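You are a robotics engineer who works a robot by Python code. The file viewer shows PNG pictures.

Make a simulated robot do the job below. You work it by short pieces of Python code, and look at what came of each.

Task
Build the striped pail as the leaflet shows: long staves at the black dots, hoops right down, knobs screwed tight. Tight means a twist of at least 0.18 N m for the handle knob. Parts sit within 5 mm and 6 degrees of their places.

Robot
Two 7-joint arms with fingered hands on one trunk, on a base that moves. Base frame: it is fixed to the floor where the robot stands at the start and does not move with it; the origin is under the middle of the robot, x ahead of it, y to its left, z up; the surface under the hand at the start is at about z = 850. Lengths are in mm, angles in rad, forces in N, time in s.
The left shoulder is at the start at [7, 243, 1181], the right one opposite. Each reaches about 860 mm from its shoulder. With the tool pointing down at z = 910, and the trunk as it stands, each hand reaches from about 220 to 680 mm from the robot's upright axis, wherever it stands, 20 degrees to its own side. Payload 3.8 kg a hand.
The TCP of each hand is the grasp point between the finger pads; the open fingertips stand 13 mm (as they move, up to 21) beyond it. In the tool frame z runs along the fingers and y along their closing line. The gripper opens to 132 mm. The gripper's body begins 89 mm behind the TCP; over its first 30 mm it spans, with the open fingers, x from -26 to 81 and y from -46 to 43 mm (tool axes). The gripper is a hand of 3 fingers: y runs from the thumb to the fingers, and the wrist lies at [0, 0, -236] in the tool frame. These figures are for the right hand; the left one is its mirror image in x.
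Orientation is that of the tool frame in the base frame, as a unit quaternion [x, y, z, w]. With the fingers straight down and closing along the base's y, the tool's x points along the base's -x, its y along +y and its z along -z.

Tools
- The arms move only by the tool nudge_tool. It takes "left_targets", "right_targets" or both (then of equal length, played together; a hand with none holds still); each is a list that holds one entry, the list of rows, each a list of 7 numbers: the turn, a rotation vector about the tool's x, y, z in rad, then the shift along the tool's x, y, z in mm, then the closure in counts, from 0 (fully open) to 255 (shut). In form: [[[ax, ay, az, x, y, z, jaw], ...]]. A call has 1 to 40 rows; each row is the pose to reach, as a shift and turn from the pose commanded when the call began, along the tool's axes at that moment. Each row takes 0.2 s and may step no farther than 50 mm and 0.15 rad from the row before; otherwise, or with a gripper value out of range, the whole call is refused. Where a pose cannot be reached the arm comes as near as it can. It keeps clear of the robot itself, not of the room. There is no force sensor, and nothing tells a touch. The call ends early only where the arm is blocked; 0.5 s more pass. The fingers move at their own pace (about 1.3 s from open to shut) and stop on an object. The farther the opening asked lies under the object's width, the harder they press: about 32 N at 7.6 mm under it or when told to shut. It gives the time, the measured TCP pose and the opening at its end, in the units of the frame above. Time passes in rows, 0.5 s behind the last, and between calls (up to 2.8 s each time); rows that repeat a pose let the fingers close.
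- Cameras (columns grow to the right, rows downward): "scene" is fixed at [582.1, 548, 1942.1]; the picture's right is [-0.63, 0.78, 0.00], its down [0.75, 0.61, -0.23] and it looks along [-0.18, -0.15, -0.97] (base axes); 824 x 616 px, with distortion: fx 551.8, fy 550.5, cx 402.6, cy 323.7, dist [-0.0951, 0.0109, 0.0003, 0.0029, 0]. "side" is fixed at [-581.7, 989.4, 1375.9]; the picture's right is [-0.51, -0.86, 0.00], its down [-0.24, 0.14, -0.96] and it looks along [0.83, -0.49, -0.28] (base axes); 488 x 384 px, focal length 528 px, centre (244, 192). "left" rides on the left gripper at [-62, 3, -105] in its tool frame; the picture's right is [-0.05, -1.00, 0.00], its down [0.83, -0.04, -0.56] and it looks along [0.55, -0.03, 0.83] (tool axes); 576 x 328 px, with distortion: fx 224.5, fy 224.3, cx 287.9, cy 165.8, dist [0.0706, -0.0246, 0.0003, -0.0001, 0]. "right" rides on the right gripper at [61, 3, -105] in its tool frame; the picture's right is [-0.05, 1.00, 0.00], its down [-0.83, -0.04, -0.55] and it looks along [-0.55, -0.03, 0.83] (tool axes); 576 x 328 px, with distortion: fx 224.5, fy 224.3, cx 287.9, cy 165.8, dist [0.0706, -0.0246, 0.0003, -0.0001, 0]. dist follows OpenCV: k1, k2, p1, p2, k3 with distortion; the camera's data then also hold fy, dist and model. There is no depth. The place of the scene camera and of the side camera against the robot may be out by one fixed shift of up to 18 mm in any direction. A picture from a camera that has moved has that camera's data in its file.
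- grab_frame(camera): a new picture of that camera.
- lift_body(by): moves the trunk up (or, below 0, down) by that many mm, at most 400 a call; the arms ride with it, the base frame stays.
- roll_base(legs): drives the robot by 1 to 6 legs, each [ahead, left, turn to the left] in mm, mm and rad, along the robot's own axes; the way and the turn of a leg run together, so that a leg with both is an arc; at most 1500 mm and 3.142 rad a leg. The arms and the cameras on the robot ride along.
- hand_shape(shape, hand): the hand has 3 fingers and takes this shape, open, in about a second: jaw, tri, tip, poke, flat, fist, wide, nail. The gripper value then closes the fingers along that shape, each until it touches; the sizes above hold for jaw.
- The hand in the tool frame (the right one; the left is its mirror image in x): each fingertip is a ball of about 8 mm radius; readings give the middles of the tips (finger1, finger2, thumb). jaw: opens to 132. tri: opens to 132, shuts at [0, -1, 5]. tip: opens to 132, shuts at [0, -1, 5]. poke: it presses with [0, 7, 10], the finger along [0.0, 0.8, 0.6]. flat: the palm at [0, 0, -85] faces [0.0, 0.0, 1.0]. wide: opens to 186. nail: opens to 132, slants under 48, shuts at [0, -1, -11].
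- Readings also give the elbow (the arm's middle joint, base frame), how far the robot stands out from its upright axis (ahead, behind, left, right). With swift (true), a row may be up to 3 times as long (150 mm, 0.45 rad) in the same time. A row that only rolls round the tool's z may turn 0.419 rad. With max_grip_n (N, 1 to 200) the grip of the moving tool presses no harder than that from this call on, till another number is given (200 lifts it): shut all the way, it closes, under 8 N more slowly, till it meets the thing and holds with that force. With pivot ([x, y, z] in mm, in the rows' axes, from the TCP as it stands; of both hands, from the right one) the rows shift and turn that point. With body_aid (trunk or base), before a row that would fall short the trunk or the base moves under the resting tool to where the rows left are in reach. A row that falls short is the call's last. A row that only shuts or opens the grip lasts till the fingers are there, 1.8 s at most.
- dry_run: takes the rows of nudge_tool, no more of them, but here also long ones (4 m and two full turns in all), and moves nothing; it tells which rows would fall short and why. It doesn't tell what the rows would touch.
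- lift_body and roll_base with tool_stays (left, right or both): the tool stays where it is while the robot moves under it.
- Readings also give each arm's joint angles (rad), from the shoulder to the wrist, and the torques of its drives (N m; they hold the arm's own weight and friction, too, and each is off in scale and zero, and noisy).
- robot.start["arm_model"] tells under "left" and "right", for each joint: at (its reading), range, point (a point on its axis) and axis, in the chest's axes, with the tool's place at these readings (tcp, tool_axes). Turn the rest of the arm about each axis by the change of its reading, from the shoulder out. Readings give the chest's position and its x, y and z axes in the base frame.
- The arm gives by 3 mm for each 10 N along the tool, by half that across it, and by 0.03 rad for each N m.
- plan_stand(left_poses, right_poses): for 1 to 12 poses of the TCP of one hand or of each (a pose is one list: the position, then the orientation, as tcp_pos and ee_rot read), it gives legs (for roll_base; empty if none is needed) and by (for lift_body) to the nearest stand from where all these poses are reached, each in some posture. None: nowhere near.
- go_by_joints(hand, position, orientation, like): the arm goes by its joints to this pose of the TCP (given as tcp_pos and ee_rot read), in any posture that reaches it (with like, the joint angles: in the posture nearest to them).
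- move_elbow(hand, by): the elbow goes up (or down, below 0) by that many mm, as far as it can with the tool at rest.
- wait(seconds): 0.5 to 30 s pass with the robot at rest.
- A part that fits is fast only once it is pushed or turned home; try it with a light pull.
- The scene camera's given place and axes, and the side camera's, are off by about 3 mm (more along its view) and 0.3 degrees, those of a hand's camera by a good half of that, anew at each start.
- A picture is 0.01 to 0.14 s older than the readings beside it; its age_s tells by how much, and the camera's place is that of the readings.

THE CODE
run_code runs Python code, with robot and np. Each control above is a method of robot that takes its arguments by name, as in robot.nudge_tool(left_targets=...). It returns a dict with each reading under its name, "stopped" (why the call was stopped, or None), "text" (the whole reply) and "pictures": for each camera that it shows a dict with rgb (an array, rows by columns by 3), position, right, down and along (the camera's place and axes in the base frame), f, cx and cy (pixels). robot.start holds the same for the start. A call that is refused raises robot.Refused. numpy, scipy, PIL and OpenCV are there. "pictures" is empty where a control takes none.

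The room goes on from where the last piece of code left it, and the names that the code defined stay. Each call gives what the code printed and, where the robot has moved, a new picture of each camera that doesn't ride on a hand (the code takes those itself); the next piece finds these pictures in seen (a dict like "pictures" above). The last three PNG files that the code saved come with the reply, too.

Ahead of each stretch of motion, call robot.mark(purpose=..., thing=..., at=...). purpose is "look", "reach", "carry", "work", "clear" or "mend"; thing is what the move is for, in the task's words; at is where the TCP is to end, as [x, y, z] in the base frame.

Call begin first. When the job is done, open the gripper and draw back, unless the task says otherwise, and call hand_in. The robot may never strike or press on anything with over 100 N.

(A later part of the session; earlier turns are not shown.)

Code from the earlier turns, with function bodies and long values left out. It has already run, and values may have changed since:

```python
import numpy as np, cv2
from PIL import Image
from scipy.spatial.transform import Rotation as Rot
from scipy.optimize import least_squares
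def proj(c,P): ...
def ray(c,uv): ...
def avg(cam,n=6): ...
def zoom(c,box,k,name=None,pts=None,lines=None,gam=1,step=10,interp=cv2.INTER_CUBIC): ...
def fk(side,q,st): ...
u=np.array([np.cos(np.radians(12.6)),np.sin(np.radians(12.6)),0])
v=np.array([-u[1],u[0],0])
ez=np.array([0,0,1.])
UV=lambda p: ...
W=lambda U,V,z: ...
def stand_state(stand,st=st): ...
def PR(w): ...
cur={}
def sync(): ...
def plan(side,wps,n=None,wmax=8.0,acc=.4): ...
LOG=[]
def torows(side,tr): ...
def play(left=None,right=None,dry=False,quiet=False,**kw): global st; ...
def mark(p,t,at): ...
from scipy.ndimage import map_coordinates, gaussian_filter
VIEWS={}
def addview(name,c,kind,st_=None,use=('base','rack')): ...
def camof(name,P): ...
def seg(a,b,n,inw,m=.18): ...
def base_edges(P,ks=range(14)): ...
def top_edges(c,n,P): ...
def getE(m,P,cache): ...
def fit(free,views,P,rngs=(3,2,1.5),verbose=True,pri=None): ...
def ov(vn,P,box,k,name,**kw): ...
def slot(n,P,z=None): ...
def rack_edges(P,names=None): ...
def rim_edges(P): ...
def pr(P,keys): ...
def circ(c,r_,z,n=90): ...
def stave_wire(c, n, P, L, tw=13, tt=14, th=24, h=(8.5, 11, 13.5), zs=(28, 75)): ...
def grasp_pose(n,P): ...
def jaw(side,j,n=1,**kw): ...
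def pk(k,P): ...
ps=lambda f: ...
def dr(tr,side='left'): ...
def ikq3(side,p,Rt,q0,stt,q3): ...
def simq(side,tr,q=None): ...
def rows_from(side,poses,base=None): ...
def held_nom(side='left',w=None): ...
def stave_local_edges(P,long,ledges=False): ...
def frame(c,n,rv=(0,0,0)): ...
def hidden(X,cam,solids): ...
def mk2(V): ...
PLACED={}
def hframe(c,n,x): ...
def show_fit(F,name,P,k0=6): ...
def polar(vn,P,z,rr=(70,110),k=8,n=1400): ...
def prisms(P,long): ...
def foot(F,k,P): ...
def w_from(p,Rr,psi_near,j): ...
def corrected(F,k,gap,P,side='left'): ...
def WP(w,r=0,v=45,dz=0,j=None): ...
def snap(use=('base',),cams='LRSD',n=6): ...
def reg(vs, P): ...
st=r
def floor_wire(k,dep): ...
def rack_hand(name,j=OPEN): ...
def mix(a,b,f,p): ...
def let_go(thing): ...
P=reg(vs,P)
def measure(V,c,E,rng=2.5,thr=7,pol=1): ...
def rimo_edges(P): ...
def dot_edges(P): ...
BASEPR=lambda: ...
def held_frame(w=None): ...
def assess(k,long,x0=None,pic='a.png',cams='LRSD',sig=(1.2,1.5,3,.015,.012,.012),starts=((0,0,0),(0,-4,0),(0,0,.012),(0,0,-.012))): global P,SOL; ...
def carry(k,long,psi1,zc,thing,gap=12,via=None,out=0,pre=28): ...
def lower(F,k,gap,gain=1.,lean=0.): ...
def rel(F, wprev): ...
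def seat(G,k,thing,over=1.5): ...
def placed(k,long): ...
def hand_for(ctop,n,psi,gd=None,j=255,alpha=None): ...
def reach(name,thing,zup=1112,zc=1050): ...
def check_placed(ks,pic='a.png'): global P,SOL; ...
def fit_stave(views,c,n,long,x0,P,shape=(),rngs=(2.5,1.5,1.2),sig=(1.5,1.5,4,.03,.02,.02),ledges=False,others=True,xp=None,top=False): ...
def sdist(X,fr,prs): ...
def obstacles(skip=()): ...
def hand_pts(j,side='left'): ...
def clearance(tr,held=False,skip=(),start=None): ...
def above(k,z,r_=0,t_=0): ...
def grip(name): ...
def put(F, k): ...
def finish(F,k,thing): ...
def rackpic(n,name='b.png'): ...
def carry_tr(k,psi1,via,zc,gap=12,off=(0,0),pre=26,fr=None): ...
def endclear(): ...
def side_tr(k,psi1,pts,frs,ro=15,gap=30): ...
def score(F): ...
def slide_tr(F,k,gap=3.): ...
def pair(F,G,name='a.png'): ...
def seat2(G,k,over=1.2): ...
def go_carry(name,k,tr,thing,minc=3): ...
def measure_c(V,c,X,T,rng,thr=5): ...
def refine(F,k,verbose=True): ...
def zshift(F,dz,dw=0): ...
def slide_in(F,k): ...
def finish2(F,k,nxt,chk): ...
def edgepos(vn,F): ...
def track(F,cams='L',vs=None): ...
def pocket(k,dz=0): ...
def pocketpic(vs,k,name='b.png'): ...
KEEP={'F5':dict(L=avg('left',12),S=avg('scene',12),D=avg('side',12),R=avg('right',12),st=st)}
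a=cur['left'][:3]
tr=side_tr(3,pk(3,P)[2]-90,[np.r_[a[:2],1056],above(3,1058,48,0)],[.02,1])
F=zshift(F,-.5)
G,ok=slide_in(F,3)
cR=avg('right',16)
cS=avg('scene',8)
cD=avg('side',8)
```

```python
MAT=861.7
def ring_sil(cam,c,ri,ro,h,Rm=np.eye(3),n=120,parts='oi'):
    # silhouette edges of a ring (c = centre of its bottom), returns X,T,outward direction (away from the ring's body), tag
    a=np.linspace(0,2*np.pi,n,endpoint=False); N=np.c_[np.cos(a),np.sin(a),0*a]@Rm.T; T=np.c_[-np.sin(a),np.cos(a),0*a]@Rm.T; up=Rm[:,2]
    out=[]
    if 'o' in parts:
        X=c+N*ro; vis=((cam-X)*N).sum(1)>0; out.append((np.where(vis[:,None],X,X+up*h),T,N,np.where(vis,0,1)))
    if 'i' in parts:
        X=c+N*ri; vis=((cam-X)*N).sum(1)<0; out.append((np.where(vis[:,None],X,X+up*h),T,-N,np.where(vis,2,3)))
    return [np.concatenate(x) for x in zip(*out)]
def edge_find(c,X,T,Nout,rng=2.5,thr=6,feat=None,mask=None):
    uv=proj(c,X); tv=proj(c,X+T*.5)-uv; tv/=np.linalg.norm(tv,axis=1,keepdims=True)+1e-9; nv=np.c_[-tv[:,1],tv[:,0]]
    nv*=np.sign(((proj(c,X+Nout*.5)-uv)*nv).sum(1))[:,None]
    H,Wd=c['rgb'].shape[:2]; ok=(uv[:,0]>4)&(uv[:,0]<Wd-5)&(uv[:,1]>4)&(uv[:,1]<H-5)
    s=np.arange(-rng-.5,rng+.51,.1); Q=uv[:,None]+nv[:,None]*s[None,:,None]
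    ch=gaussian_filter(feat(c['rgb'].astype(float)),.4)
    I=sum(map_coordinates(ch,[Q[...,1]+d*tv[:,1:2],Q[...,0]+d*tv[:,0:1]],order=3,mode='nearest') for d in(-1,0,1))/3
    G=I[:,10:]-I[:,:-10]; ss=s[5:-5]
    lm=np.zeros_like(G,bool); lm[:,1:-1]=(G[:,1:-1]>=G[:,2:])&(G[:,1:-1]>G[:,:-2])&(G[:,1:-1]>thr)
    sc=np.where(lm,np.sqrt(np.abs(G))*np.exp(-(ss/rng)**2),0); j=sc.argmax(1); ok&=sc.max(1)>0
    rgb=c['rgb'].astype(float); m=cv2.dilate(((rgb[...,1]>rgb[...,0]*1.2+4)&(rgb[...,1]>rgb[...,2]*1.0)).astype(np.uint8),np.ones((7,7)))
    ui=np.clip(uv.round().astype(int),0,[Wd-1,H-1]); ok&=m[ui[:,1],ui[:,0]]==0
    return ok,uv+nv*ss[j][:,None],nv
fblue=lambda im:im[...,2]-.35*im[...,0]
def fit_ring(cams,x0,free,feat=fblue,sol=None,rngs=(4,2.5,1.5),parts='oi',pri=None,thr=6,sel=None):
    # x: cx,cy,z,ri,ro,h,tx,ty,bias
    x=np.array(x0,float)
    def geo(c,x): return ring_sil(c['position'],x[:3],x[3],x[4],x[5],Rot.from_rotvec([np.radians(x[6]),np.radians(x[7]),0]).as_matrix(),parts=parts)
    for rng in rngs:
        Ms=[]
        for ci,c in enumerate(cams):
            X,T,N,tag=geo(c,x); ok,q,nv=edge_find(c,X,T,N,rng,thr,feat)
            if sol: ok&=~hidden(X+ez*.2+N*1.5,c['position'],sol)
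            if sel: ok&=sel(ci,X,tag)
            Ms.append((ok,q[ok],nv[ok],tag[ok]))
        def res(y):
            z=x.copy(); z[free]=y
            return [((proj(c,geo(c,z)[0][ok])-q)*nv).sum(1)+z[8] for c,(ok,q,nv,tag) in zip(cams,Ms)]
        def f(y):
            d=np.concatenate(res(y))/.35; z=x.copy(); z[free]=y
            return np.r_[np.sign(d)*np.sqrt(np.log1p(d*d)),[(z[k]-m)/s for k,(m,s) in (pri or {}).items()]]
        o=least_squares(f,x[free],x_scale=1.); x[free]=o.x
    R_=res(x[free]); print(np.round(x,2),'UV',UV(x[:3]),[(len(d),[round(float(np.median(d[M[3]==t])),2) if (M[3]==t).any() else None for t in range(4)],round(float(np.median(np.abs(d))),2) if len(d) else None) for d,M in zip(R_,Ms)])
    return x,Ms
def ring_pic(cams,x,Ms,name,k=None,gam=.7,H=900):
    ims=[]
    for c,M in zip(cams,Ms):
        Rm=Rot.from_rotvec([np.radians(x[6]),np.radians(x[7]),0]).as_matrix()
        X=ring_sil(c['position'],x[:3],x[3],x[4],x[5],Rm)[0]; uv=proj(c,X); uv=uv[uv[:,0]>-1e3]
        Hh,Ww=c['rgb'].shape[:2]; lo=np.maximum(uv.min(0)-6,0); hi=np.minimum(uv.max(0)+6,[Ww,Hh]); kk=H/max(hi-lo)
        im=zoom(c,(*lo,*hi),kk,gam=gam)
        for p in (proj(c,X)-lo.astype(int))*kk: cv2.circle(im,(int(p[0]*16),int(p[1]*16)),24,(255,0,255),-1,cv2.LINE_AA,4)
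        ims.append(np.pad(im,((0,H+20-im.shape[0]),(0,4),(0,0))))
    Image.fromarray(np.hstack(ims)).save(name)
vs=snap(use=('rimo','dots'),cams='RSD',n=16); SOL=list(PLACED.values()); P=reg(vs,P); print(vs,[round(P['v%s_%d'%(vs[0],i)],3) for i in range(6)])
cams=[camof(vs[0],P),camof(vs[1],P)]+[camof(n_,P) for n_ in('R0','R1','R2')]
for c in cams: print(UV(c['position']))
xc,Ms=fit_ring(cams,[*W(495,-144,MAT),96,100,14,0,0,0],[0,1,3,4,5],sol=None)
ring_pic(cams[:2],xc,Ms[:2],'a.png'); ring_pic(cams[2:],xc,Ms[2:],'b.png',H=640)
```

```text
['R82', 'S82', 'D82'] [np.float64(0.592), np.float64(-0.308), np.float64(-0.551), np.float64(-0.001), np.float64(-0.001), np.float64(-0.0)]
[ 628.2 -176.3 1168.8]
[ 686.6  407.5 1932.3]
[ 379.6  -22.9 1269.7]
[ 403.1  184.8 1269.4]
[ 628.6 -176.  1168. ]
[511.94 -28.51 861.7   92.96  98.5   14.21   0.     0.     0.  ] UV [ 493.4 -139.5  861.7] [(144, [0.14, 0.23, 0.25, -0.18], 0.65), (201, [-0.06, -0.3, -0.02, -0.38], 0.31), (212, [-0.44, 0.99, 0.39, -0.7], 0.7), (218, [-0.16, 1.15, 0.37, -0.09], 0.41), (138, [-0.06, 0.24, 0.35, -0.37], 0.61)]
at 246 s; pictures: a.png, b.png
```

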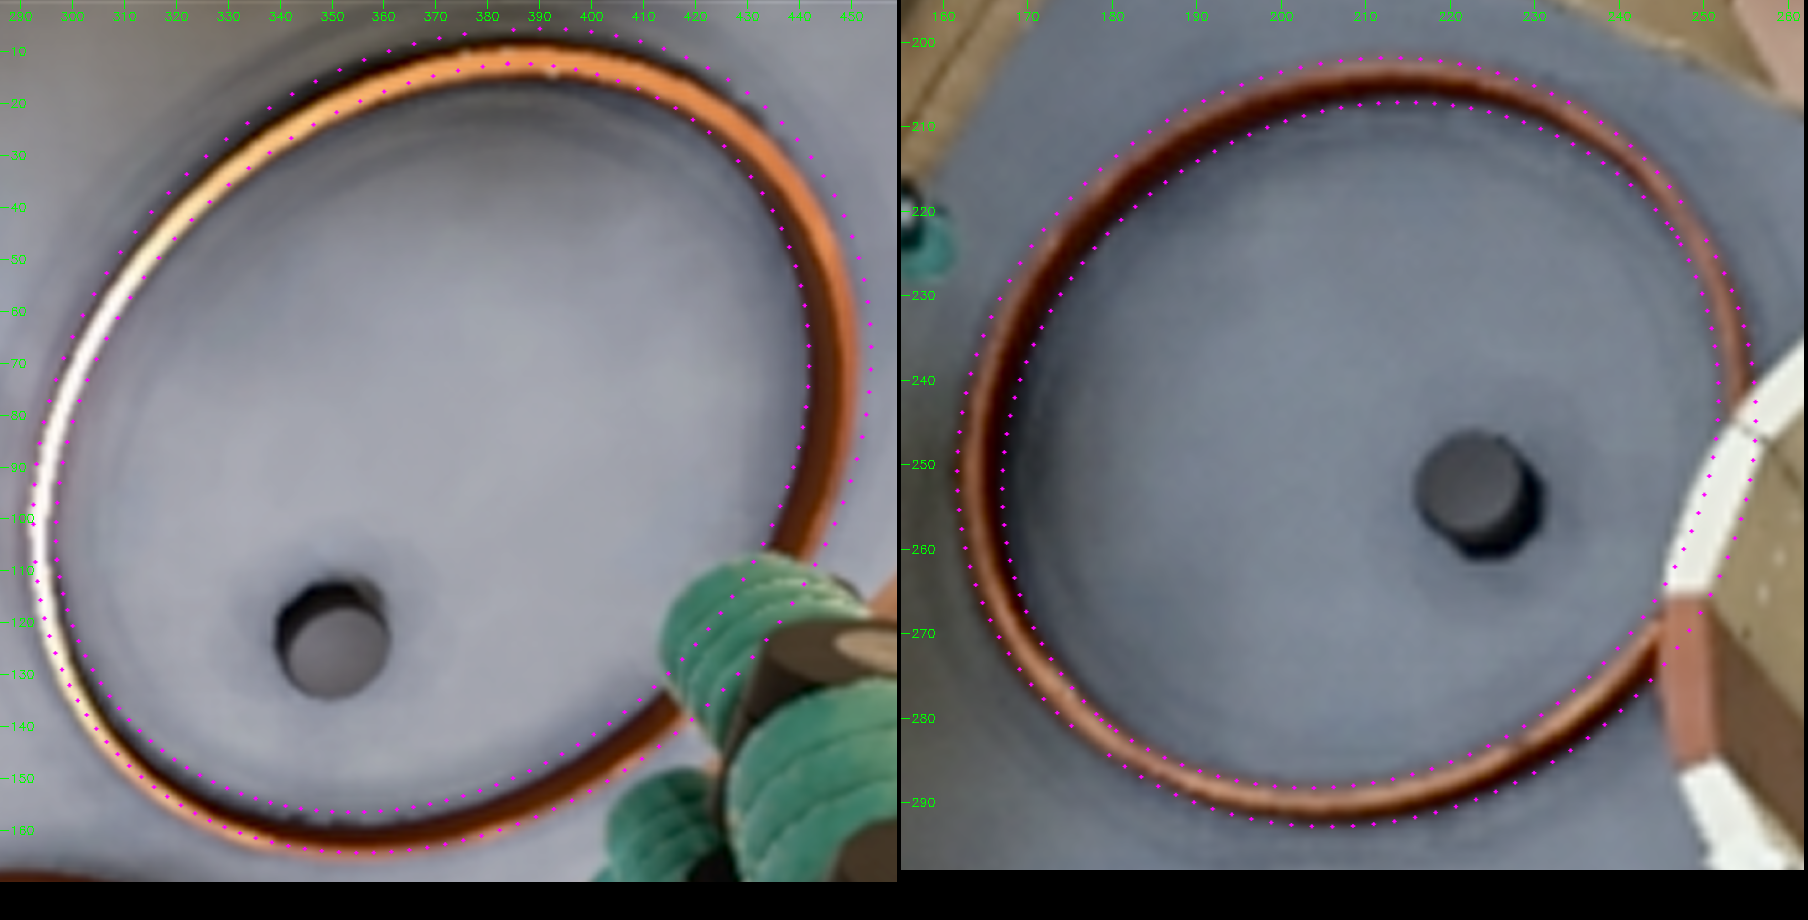

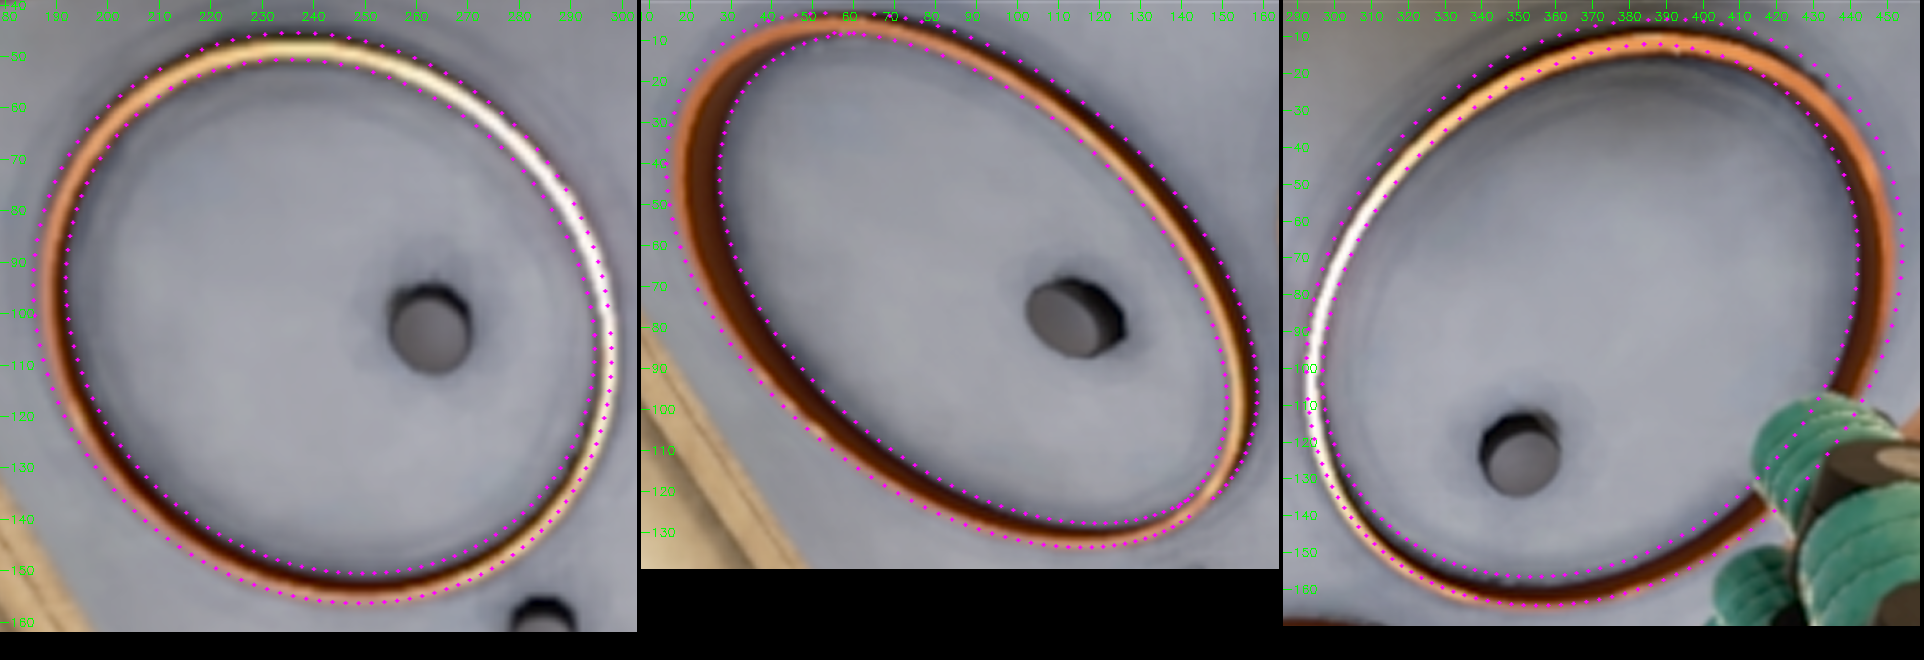

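```python
def ridge(c,X,T,N,rng,feat,thr=15):
    uv=proj(c,X); tv=proj(c,X+T*.5)-uv; tv/=np.linalg.norm(tv,axis=1,keepdims=True)+1e-9; nv=np.c_[-tv[:,1],tv[:,0]]
    nv*=np.sign(((proj(c,X+N*.5)-uv)*nv).sum(1))[:,None]
    H,Wd=c['rgb'].shape[:2]; ok=(uv[:,0]>6)&(uv[:,0]<Wd-7)&(uv[:,1]>6)&(uv[:,1]<H-7)
    s=np.arange(-rng-3,rng+3.01,.1); Q=uv[:,None]+nv[:,None]*s[None,:,None]
    ch=feat(c['rgb'].astype(float))
    I=sum(map_coordinates(ch,[Q[...,1]+d*tv[:,1:2],Q[...,0]+d*tv[:,0:1]],order=3,mode='nearest') for d in(-1,0,1))/3
    out=np.zeros((len(X),2))
    for i in range(len(X)):
        j=30+I[i,30:-30].argmax(); pk_=I[i,j]; lo=I[i,max(j-40,0):j].min(); hi=I[i,j:j+40].min()
        if min(pk_-lo,pk_-hi)<thr: ok[i]=False; continue
        a=j
        while I[i,a]>(pk_+lo)/2: a-=1
        b=j
        while I[i,b]>(pk_+hi)/2: b+=1
        out[i]=s[a]+.05,s[b]-.05
    rgb=c['rgb'].astype(float); m=cv2.dilate(((rgb[...,1]>rgb[...,0]*1.2+4)&(rgb[...,1]>rgb[...,2]*1.0)).astype(np.uint8),np.ones((9,9)))
    ui=np.clip(uv.round().astype(int),0,[Wd-1,H-1]); ok&=m[ui[:,1],ui[:,0]]==0
    return ok,uv+nv*out.mean(1)[:,None],nv,out[:,1]-out[:,0]
aa=np.linspace(0,2*np.pi,120,endpoint=False); NN=np.c_[np.cos(aa),np.sin(aa),0*aa]; TT=np.c_[-np.sin(aa),np.cos(aa),0*aa]
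fred=lambda im:im[...,0]-.55*im[...,2]
def fit_mid(cams,x0,free,feat=fred,sol=None,rngs=(4,2),thr=15):
    x=np.array(x0,float)  # cx,cy,z,r,tx,ty
    def geo(x):
        Rm=Rot.from_rotvec([np.radians(x[4]),np.radians(x[5]),0]).as_matrix(); return x[:3]+NN@Rm.T*x[3],TT@Rm.T,NN@Rm.T
    for rng in rngs:
        Ms=[]
        for c in cams:
            X,T,N=geo(x); ok,q,nv,wd=ridge(c,X,T,N,rng,feat,thr)
            if sol:
                for d in(-4,4): ok&=~hidden(X+N*d+ez*.3,c['position'],sol)
            sc=((proj(c,X+N*.5)-proj(c,X-N*.5))*nv).sum(1); Ms.append((ok,q[ok],nv[ok],wd[ok],sc[ok]))
        def res(y):
            z=x.copy(); z[free]=y; X=geo(z)[0]; return [((proj(c,X[M[0]])-M[1])*M[2]).sum(1) for c,M in zip(cams,Ms)]
        def f(y): d=np.concatenate(res(y))/.3; return np.sign(d)*np.sqrt(np.log1p(d*d))
        x[free]=least_squares(f,x[free]).x
    print(np.round(x,2),UV(x[:3]),[(len(d),round(float(np.median(np.abs(d))),2) if len(d) else None) for d in res(x[free])]); return x,Ms
for sel_ in([0],[1],[2],[3],[4],[0,1,2,3,4]):
    x,Ms=fit_mid([cams[i] for i in sel_],[*W(494,-139,876),96,0,0],[0,1,3] if len(sel_)==1 else [0,1,2,3],sol=SOL if sel_==[1] else None)
M=Ms[0]; o=np.argsort(M[4]); print(np.round(M[3][o][::8],2),np.round(M[4][o][::8],2))
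```

```text
[510.99 -25.79 876.    96.1    0.     0.  ] [ 493.1 -136.6  876. ] [(105, 0.05)]
[511.36 -26.87 876.    95.72   0.     0.  ] [ 493.2 -137.8  876. ] [(106, 0.05)]
[512.17 -26.42 876.    95.95   0.     0.  ] [ 494.1 -137.5  876. ] [(120, 0.05)]
[512.22 -27.16 876.    95.95   0.     0.  ] [ 494.  -138.2  876. ] [(117, 0.09)]
[510.59 -25.9  876.    96.07   0.     0.  ] [ 492.6 -136.7  876. ] [(105, 0.05)]
[511.56 -25.93 877.67  95.54   0.     0.  ] [ 493.6 -136.9  877.7] [(105, 0.12), (112, 0.05), (120, 0.05), (117, 0.09), (106, 0.07)]
[3.  3.  3.1 3.2 3.  3.4 3.4 3.1 3.5 3.9 4.1 4.  4.4 4.4] [0.53 0.53 0.56 0.61 0.68 0.74 0.78 0.83 0.9  0.98 1.08 1.16 1.24 1.27]
at 246 s; pictures: none, as the robot has not moved
```

```python
am=robot.start['arm_model']; print(am['right'])
print({k:x for k,x in st.items() if k not in('pictures','text')})
seenj={}
for t,c_,r in LOG:
    if 'left_fingertips' in r: seenj[round(c_['left'][6])]=(r['left_opening'],r['left_fingertips'])
for k in sorted(seenj): print(k,seenj[k])
```

```text
{'at': [2.3445, 0.49532, -1.73119, 1.23377, -0.8142, 1.49645, 2.6618], 'range': [[-1.15192, 2.96706], [-0.40143, 2.56563], [-2.56563, 2.56563], [0.03491, 2.51327], [-2.86234, 2.86234], [-2.00713, 2.00713], [-3.00197, 3.00197]], 'point': [[20.0, -173.9, 0.0], [34.6, -232.7, 33.1], [102.5, -231.0, 102.0], [268.2, -199.6, 254.8], [329.8, -124.0, 275.7], [424.2, 54.9, 272.3], [430.9, 55.0, 217.7]], 'axis': [[0.0, -0.9553, 0.2955], [0.6988, -0.2114, -0.6833], [0.7017, 0.0172, 0.7123], [-0.6677, 0.3648, 0.6489], [0.4667, 0.8843, -0.0169], [-0.8801, 0.4624, -0.1077], [0.1219, 0.0007, -0.9925]], 'slides': [False, False, False, False, False, False, False], 'tcp': [453.0, 55.1, 37.7], 'tool_axes': [[-0.9925, 0.001, -0.1219], [0.0009, 1.0, 0.0008], [0.1219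, 0.0007, -0.9925]]}
{'stopped': None, 'clock': 245.7, 'left_tcp_pos': [462.5, 284.0, 996.7], 'left_ee_rot': [0.028, 0.999, 0.033, 0.007], 'left_opening': 5.7, 'left_shape': 'jaw', 'left_fingertips': [[-12.0, 9.0, 5.5], [12.4, 10.1, 4.4], [-0.1, -10.9, 3.8]], 'left_joint angles': [1.705, 0.646, -1.319, 1.491, -1.513, 1.593, -0.696], 'left_joint torques': [15.89, 4.55, 5.42, -1.13, -0.17, -0.18, -0.06], 'left_elbow': [255.9, 493.1, 1234.6], 'right_tcp_pos': [613.6, 13.4, 1065.1], 'right_ee_rot': [0.917, -0.4, 0.0, -0.002], 'right_opening': 131.8, 'right_shape': 'jaw', 'right_fingertips': [[11.4, 74.4, 5.7], [-12.9, 74.2, 5.6], [-0.1, -75.0, 4.1]], 'right_joint angles': [2.115, 0.941, -2.093, 1.206, -0.888, 1.333, -0.037], 'right_joint torques': [17.6, 3.11, 5.69, -4.11, 0.06, 0.0, 0.16], 'right_elbow': [374.2, -159.7, 1354.4], "left joints allow a turn about the tool's z of": [2.269, -3.665], 'trunk travel left (down, up)': [-482.0, 0.0], 'robot x, y, heading': [8.5, 109.7, 0.262], 'stands out': [638.0, 280.0, 364.0, 439.0], 'chest position': [-9.3, 107.4, 1183.1], 'chest axes': [[0.9579, 0.2615, -0.1181], [-0.2633, 0.9647, 0.0], [0.114, 0.0311, 0.993]]}
0 (131.8, [[-11.6, 73.8, 5.3], [12.7, 73.3, 5.2], [0.0, -75.1, 3.9]])
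186 (36.2, [[-12.2, 25.4, 4.8], [11.6, 25.4, 4.5], [0.4, -26.2, 3.8]])
188 (31.6, [[-12.1, 16.9, 3.3], [12.3, 17.0, 2.8], [-0.7, -21.9, 1.6]])
255 (5.7, [[-12.0, 9.0, 5.5], [12.4, 10.1, 4.4], [-0.1, -10.9, 3.8]])
at 246 s; pictures: none, as the robot has not moved
```

```python
def toolray(c,stt,side,uv,xplane):
    Rr=Rot.from_quat(stt[side+'_ee_rot']); o=Rr.inv().apply(c['position']-np.array(stt[side+'_tcp_pos'])); d=Rr.inv().apply(ray(c,np.array(uv,float)))
    return o+d*(xplane-o[0])/d[0]
K=KEEP['F5']
for nm,uv,xp in(('th1',(1093,455),-10),('th2',(1322,578),-11),('f1',(594,354),-22),('f2',(397,458),-23)): print('jaw186',nm,toolray(K['L'],K['st'],'left',(np.array(uv)+.5)/3-.5,xp).round(1))
for nm,uv,xp in(('th1',(382,488),10),('th2',(325,628),11),('f1',(1372,377),22),('f2',(1458,512),23)): print('jaw0',nm,toolray(cR,st,'right',(np.array(uv)+.5)/3-.5,xp).round(1))
# shoulder, elbow lengths
for s in('left','right'):
    p,Rr,pts=fk(s,st[s+'_joint angles'],st); print(s,[UV(x) for x in pts],np.round(p-st[s+'_tcp_pos'],1)); print(np.linalg.norm(pts[3]-pts[1]),np.linalg.norm(pts[5]-pts[3]))
print(robot.start['chest position'],robot.start['chest axes'],robot.start['stands out'])
# swivel of the elbow in the log (0 = straight up, 90 = outward)
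def swivel(side,q,stt):
    p,Rr,pts=fk(side,q,stt); s_,e_,w_=pts[1],pts[3],pts[5]; a=(w_-s_)/np.linalg.norm(w_-s_); up=ez-a*(a@ez); up/=np.linalg.norm(up); out=np.cross(up,a)*(1 if side=='left' else -1); d=e_-s_
    return np.degrees(np.arctan2(d@out,d@up)),np.linalg.norm(w_-s_),np.linalg.norm(d-a*(d@a))
last=None
for t,c_,r in LOG:
    k=tuple(np.round(c_['right'][:4]))
    if k!=last: print(t,UV(c_['right'][:3]),round(c_['right'][3]),np.round(swivel('right',r['right_joint angles'],r)),r['right_joint angles'])
    last=k
print([ (int(UV(c_['left'][:3])[1]),int(c_['left'][2]),int(swivel('left',r['left_joint angles'],r)[0])) for t,c_,r in LOG[::3]])
```

```text
jaw186 th1 [-10.  -36.6 -11.3]
jaw186 th2 [-11.  -55.4 -41.1]
jaw186 f1 [-22.   40.9  -8.9]
jaw186 f2 [-23.   50.1 -42.1]
jaw0 th1 [ 10.  -68.7 -22.3]
jaw0 th2 [ 11.  -56.4 -52.3]
jaw0 f1 [ 22.   64.1 -27. ]
jaw0 f2 [ 23.   53.1 -56.6]
left [array([  26.1,  281.5, 1180.7]), array([  45.9,  344.6, 1200.3]), array([ 136.6,  376.7, 1210.8]), array([ 358. ,  423.5, 1234.6]), array([ 423.9,  348.6, 1236.2]), array([ 506.6,  163.9, 1232.7]), array([ 508.4,  167.1, 1177.8])] [0.6 1.4 0.2]
323.79102915424545 299.08978411888955
right [array([  42.3,  -65.9, 1180.7]), array([  65.9, -124.8, 1208. ]), array([ 140.3, -164.8, 1255.3]), array([ 332.2, -238.9, 1352.5]), array([ 428.6, -213.6, 1348.3]), array([ 602.2, -121.2, 1301. ]), array([ 602.3, -121.1, 1246. ])] [ 0.6  0.3 -0.5]
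323.74677846185307 299.01015335360506
[-19.2, -0.1, 1183.9] [[0.9927, 0.0, -0.1209], [0.0, 1.0, 0.0], [0.1209, 0.0, 0.9927]] [485.0, 280.0, 574.0, 298.0]
6.1 [ 600. -120. 1065.] 133 [ 73. 543. 152.] [1.868, 1.007, -1.595, 1.216, -1.22, 1.548, 0.091]
[(502, 1186, 68), (89, 1085, 73), (89, 1047, 71), (89, 1052, 71), (558, 1037, 61), (102, 1070, 50), (103, 1041, 48), (159, 1034, 66), (159, 997, 66), (558, 990, 60), (168, 1013, 57), (498, 990, 60), (31, 1024, 40), (31, 995, 40), (24, 1034, 31), (22, 994, 29), (378, 990, 57), (126, 1015, 68), (318, 990, 54), (138, 1024, 53), (138, 996, 53), (59, 1052, 42), (64, 996, 44), (438, 990, 57), (53, 1015, 91), (378, 990, 81), (11, 1022, 70), (10, 996, 70), (-1, 1052, 70), (14, 996, 71), (498, 990, 77), (181, 1014, 84), (179, 1015, 82), (558, 990, 75), (177, 1023, 84)]
at 246 s; pictures: none, as the robot has not moved
```

```python
SH={s:fk(s,st[s+'_joint angles'],stand_state((0,0,0)))[2][1] for s in('left','right')}; print(SH)
def elbow_pos(side,stand,wr,sw):
    s_=Rot.from_euler('z',stand[2],degrees=True).apply(SH[side])+W(stand[0],stand[1],0); d=np.linalg.norm(wr-s_); a=(wr-s_)/d
    if d>622: return d,wr*np.nan
    l=(324**2-299**2+d*d)/(2*d); rad=np.sqrt(324**2-l*l); up=ez-a*(a@ez); up/=np.linalg.norm(up); out=np.cross(up,a)*(1 if side=='left' else -1)
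    return d,s_+a*l+rad*(np.cos(np.radians(sw))*up+np.sin(np.radians(sw))*out)
res=[]
for phi in(120,135,150):
  n_=np.cos(np.radians(phi))*u+np.sin(np.radians(phi))*v; cc=W(493.6,-136.9,0)
  for Us in range(30,151,20):
    for Vs in range(100,321,20):
      for h in np.arange(15,-31,-5):
        stand=(Us,Vs,h); dl,el=elbow_pos('left',stand,cc+n_*79+ez*1113,70); dr_,er=elbow_pos('right',stand,cc-n_*79+ez*1113,75)
        if max(dl,dr_)>595: continue
        ev=er@v
        if ev>-245: res.append((round(np.hypot(Us-32,Vs-105)+5*abs(h-15)),phi,stand,round(dl),round(dr_),UV(er).round()))
res.sort(key=lambda a:a[0])
for r_ in res[:25]: print(r_)
```

```text
{'left': array([  23.411,  235.978, 1200.981]), 'right': array([  21.56 , -233.892, 1208.726])}
(115, 150, (30, 120, np.int64(-5)), 537, 594, array([ 277., -235., 1183.]))
(130, 150, (30, 160, np.int64(0)), 586, 579, array([ 279., -237., 1188.]))
(135, 135, (30, 140, np.int64(-5)), 547, 587, array([ 264., -244., 1185.]))
(144, 150, (50, 100, np.int64(-10)), 492, 592, array([ 280., -245., 1184.]))
(148, 150, (50, 120, np.int64(-10)), 508, 594, array([ 277., -232., 1183.]))
(152, 150, (50, 180, np.int64(0)), 592, 564, array([ 282., -243., 1192.]))
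(155, 135, (30, 160, np.int64(-5)), 563, 591, array([ 261., -228., 1184.]))
(158, 150, (50, 160, np.int64(-5)), 559, 580, array([ 278., -234., 1188.]))
(160, 120, (30, 140, np.int64(-10)), 528, 594, array([ 244., -238., 1183.]))
(164, 135, (50, 140, np.int64(-10)), 518, 588, array([ 263., -240., 1185.]))
(175, 120, (30, 180, np.int64(-5)), 578, 583, array([ 245., -235., 1187.]))
(177, 135, (50, 180, np.int64(-5)), 569, 576, array([ 264., -237., 1189.]))
(177, 150, (50, 180, np.int64(-5)), 576, 584, array([ 275., -219., 1186.]))
(177, 150, (70, 140, np.int64(-10)), 516, 577, array([ 281., -245., 1188.]))
(183, 135, (50, 160, np.int64(-10)), 535, 592, array([ 261., -224., 1184.]))
(184, 150, (70, 180, np.int64(-5)), 567, 565, array([ 281., -241., 1192.]))
(188, 150, (70, 100, np.int64(-15)), 464, 592, array([ 279., -242., 1184.]))
(189, 120, (50, 140, np.int64(-15)), 498, 594, array([ 244., -233., 1183.]))
(191, 150, (70, 120, np.int64(-15)), 481, 594, array([ 276., -228., 1183.]))
(192, 150, (70, 160, np.int64(-10)), 533, 581, array([ 277., -230., 1187.]))
(195, 120, (30, 200, np.int64(-5)), 595, 588, array([ 243., -217., 1185.]))
(197, 120, (50, 200, np.int64(-5)), 584, 570, array([ 246., -239., 1191.]))
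(197, 135, (50, 200, np.int64(-5)), 586, 581, array([ 261., -220., 1187.]))
(197, 150, (50, 200, np.int64(-5)), 594, 589, array([ 273., -202., 1185.]))
(202, 120, (50, 180, np.int64(-10)), 550, 584, array([ 244., -230., 1186.]))
at 246 s; pictures: none, as the robot has not moved
```

```python
K=KEEP['F5']; addview('LF5',K['L'],'L',K['st'],use=()); 
cs=camof(vs[1],P); cs=dict(cs,rgb=cS['rgb']); cd=dict(camof(vs[2],P),rgb=cD['rgb'])
print([(k,UV(camof(k,P)['position'])) for k in VIEWS if k[0]=='L' and 0<proj(camof(k,P),W(731,439,900))[0]<576 and 0<proj(camof(k,P),W(731,439,900))[1]<328])
# liner rim
flum=lambda im:im.mean(2)
xl,Ms=fit_ring([cs],[*W(731,439,MAT+105),75,78,1,0,0,0],[0,1,4],feat=lambda im:-im.mean(2),parts='o',rngs=(5,3,1.5))
x2,M2=fit_mid([cd],[*xl[:2],MAT+106,77,0,0],[0,1,2,3],feat=lambda im:im[...,2],rngs=(3,2))
for z in(960,963,966,969,972):
    xl,Ms=fit_ring([cs],[*W(731,439,z-1),75,78,1,0,0,0],[0,1,4],feat=lambda im:-im.mean(2),parts='o',rngs=(5,3,1.5))
    x2,M2=fit_mid([cd],[*xl[:2],z,xl[4]-1,0,0],[3],feat=lambda im:im[...,2],rngs=(3,2))
```

```text
[('L2', array([ 537.4,  564.2, 1292.4])), ('L3', array([ 539.6,  558.2, 1144.6])), ('L4', array([ 539.6,  558.6, 1144. ])), ('L5', array([ 570.2,   29.2, 1191.7])), ('L6', array([ 567.7,   31.8, 1185.1])), ('L7', array([ 568. ,   31.6, 1184.8])), ('L8', array([ 567.4,   29.7, 1176.4])), ('L9', array([ 567.2,   29.5, 1157. ])), ('L10', array([ 568. ,   29.9, 1159.4])), ('L11', array([ 567.7,   29.5, 1156.2])), ('L12', array([ 567.6,   29.4, 1159.5])), ('L13', array([ 545.3,  619.8, 1142.9])), ('Lt', array([ 426.7,  618.9, 1097.3])), ('L19', array([ 588. ,  115.9, 1140.4])), ('L34', array([ 484.1,   -8.7, 1140.3])), ('L35', array([ 483.7,   -7.2, 1131.5])), ('L36', array([ 483.3,   -8.2, 1121.6])), ('L37',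 array([ 482.6,   -9.3, 1102.8])), ('L39', array([ 602.8,   76. , 1159. ])), ('L40', array([ 584.5,   70.7, 1130.9])), ('L41', array([ 586.4,   70.3, 1122.1])), ('L42', array([ 586.5,   69.5, 1104.1])), ('L54', array([ 543.4,   -6.1, 1158.6])), ('L55', array([ 525.6,    4.5, 1129.9])), ('L56', array([ 526.4,    4.3, 1122.1])), ('L57', array([ 526.4,    4.1, 1103.3])), ('L59', array([ 441.6,   -9.4, 1159.9])), ('L60', array([ 439.6,    6.3, 1129.4])), ('L61', array([ 440.5,    6.7, 1121.8])), ('L62', array([ 439.7,    6.6, 1103.4])), ('LF5', array([ 426.7,  618.9, 1097.3]))]
[618.39 585.73 966.7   75.    77.07   1.     0.     0.     0.  ] UV [731.3 436.7 966.7] [(74, [None, 0.03, None, None], 0.38)]
[ 3483309.26 -1185576.53 -1157270.58   220224.          0.          0.  ] [ 3140794.4 -1916884.4 -1157270.6] [(115, 0.09)]
[618.7  585.94 959.    75.    77.72   1.     0.     0.     0.  ] UV [731.6 436.9 959. ] [(76, [None, 0.03, None, None], 0.37)]
[618.7  585.94 960.    73.21   0.     0.  ] [731.6 436.9 960. ] [(29, 1.68)]
[618.62 585.89 962.    75.    77.43   1.     0.     0.     0.  ] UV [731.5 436.8 962. ] [(74, [None, 0.05, None, None], 0.4)]
[618.62 585.89 963.    87.46   0.     0.  ] [731.5 436.8 963. ] [(64, 1.5)]
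[618.46 585.71 965.    75.    77.24   1.     0.     0.     0.  ] UV [731.3 436.7 965. ] [(76, [None, 0.05, None, None], 0.39)]
[618.46 585.71 966.    83.21   0.     0.  ] [731.3 436.7 966. ] [(83, 1.24)]
[618.36 585.6  968.    75.    76.99   1.     0.     0.     0.  ] UV [731.2 436.6 968. ] [(76, [None, 0.05, None, None], 0.39)]
[618.36 585.6  969.    72.72   0.     0.  ] [731.2 436.6 969. ] [(110, 0.92)]
[618.36 585.27 971.    75.    76.9    1.     0.     0.     0.  ] UV [731.1 436.3 971. ] [(71, [None, -0.02, None, None], 0.27)]
[618.36 585.27 972.    74.57   0.     0.  ] [731.1 436.3 972. ] [(118, 0.69)]
at 246 s; pictures: none, as the robot has not moved
```

```python
cl2=camof('L2',P); cl3=camof('L3',P); cl13=camof('L13',P)
for z in(972,974,976): x2,M2=fit_mid([cd],[*W(731,436.3,z),76,0,0],[0,1,3],feat=lambda im:im[...,2],rngs=(2,1.5))
def ringlines(c,ri,ro,z0,z1): return [circ(c,r_,z,120) for r_ in(ri,ro) for z in(z0,z1)]
lc=W(731,436.3,0); bc=W(731,438,0)
ln=[circ(lc,76.7,974,120),circ(lc,76.7,MAT,120),circ(bc,94.5,MAT,120),circ(bc,94.5,MAT+16,120)]
ims=[]
for c in(cl2,cl3,cl13):
    uv=proj(c,np.concatenate(ln)); uv=uv[uv[:,0]>-1e3]; lo=np.maximum(uv.min(0)-8,0); hi=np.minimum(uv.max(0)+8,[576,328]); kk=620/max(hi-lo)
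    a_=zoom(c,(*lo,*hi),kk,gam=.6,lines=ln); b_=zoom(c,(*lo,*hi),kk,gam=.6)
    ims.append(np.vstack([np.pad(x,((0,640-x.shape[0]),(0,4),(0,0))) for x in(a_,b_)]))
Image.fromarray(np.hstack(ims)).save('a.png')
Image.fromarray(np.hstack([zoom(cs,(345,415,470,540),7,gam=.5,lines=ln[2:]),zoom(cd,(95,180,195,280),8.75,gam=.5,lines=ln)])).save('b.png')
```

```text
[613.8  581.76 972.    75.77   0.     0.  ] [725.9 433.9 972. ] [(115, 0.09)]
[607.73 583.81 974.    75.4    0.     0.  ] [720.4 437.2 974. ] [(115, 0.09)]
[601.7  585.85 976.    75.     0.     0.  ] [715.  440.5 976. ] [(115, 0.09)]
at 246 s; pictures: a.png, b.png
```

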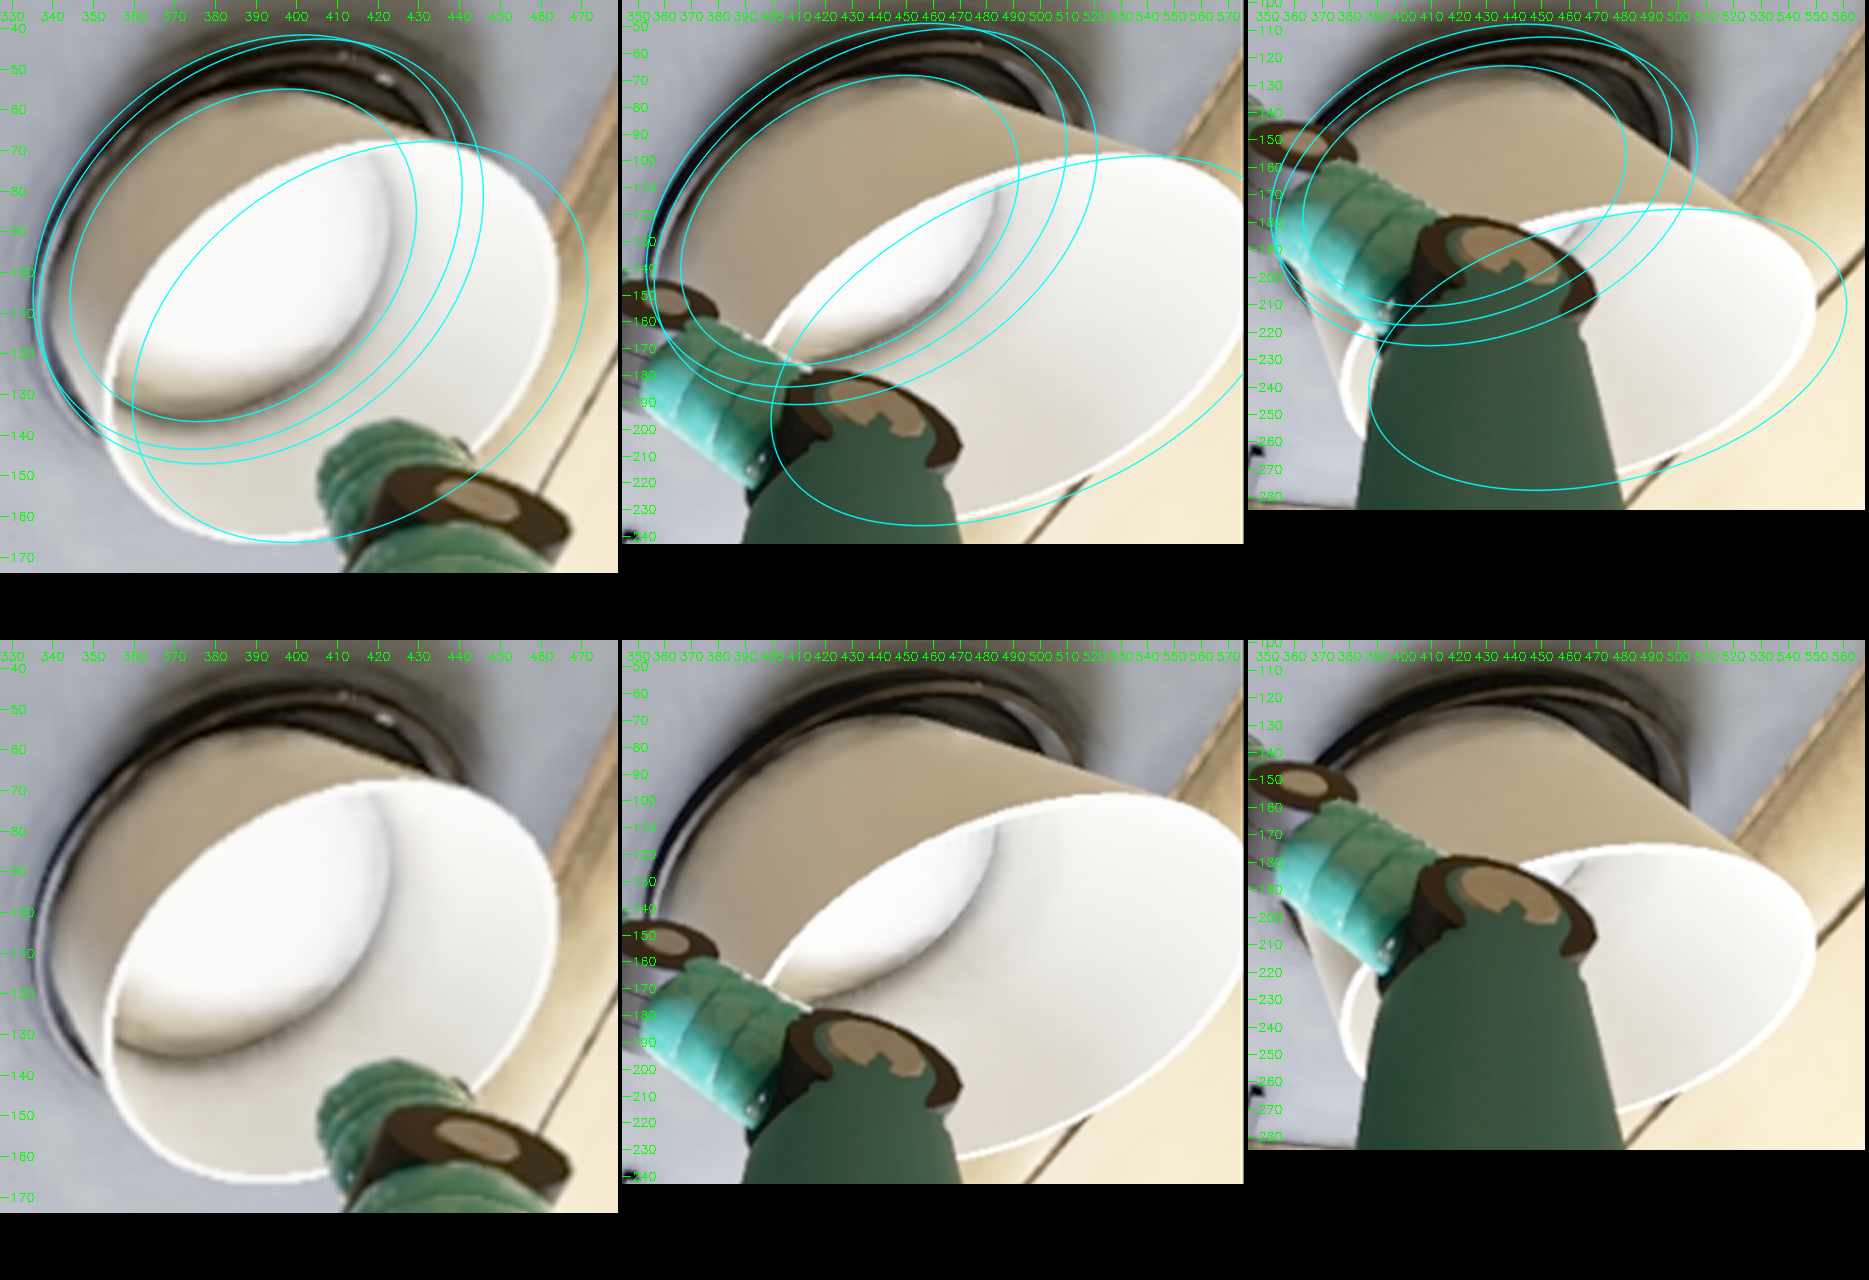

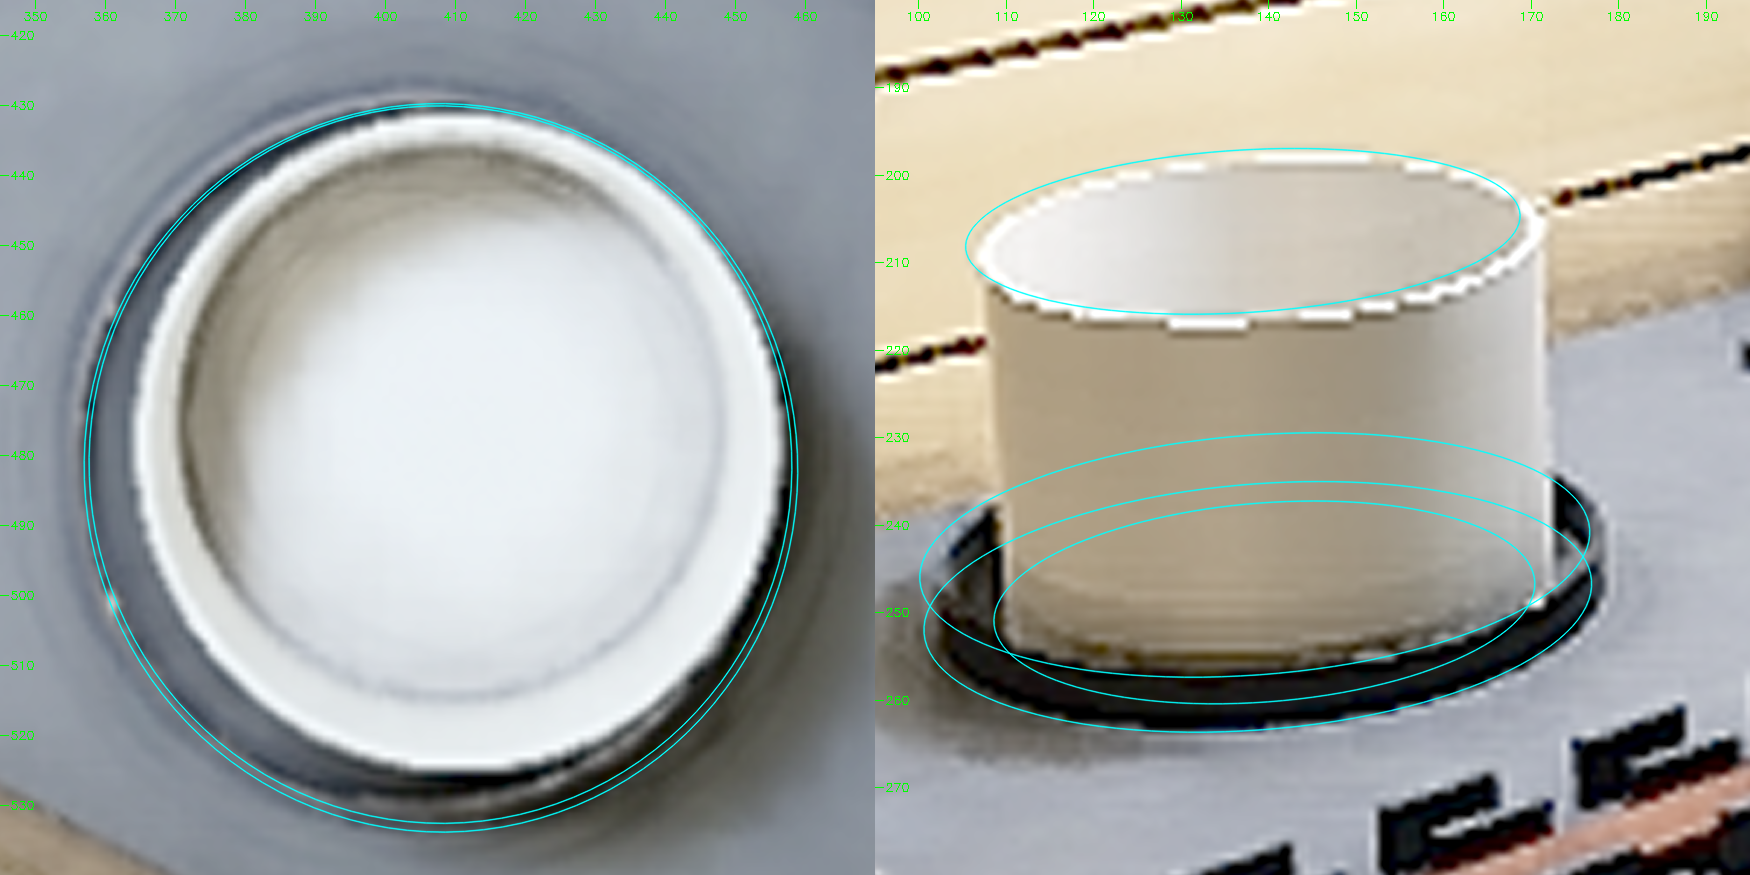

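```python
fneg=lambda im:-im[...,2]
for cams_ in([cl2,cl3,cl13],[cs,cl2,cl3,cl13],[cs,cd,cl2,cl3,cl13]):
    xl,Ms=fit_ring(cams_,[*W(727,434,966),75,77,.1,0,0,0],[0,1,2,4],feat=fneg,parts='o',rngs=(7,4,2.5,1.5),thr=14)
ring_pic([cl2,cl3,cs],xl,Ms,'a.png',H=620)
lc=xl[:3].copy()
LIN=[(frame(np.r_[lc[:2],lc[2]+.5],np.array([1.,0,0])),[(circ((0,0),xl[4]+1,0,25)[:-1,:2],0,110)])]
xb,Mb=fit_mid([cs,cl2,cl3,cl13],[*W(727,434,877.7),93,0,0],[0,1,3],feat=flum,sol=LIN,rngs=(2.5,1.5),thr=8)
xb2,Mb=fit_mid([cs,cl2,cl3,cl13],xb,[0,1,2,3],feat=flum,sol=LIN,rngs=(1.5,),thr=8)
ring_pic([cl2,cl3,cs],[*xb[:2],MAT,91.5,94.5,16,0,0,0],Ms,'b.png',H=620,gam=.5)
```

```text
[608.14 582.62 973.92  75.    77.5    0.1    0.     0.     0.  ] UV [720.6 435.9 973.9] [(104, [-0.09, 0.1, None, None], 0.1), (63, [0.1, -0.3, None, None], 0.2), (74, [-0.5, 0.1, None, None], 0.21)]
[607.65 582.76 974.39  75.    77.35   0.1    0.     0.     0.  ] UV [720.1 436.2 974.4] [(120, [None, -0.0, None, None], 0.1), (104, [-0.0, -0.0, None, None], 0.1), (63, [0.1, -0.25, None, None], 0.1), (75, [-0.7, 0.2, None, None], 0.3)]
[607.69 582.77 974.34  75.    77.37   0.1    0.     0.     0.  ] UV [720.2 436.2 974.3] [(120, [None, 0.0, None, None], 0.1), (119, [-0.4, -0.1, None, None], 0.3), (104, [0.0, 0.0, None, None], 0.1), (63, [0.1, -0.25, None, None], 0.11), (74, [-0.65, 0.15, None, None], 0.3)]
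[618.07 581.8  877.7   93.09   0.     0.  ] [730.1 433.  877.7] [(55, 0.13), (59, 0.05), (38, 0.08), (30, 0.54)]
[618.41 581.69 876.6   93.08   0.     0.  ] [730.4 432.8 876.6] [(55, 0.15), (59, 0.08), (36, 0.19), (30, 0.4)]
at 246 s; pictures: a.png, b.png
```

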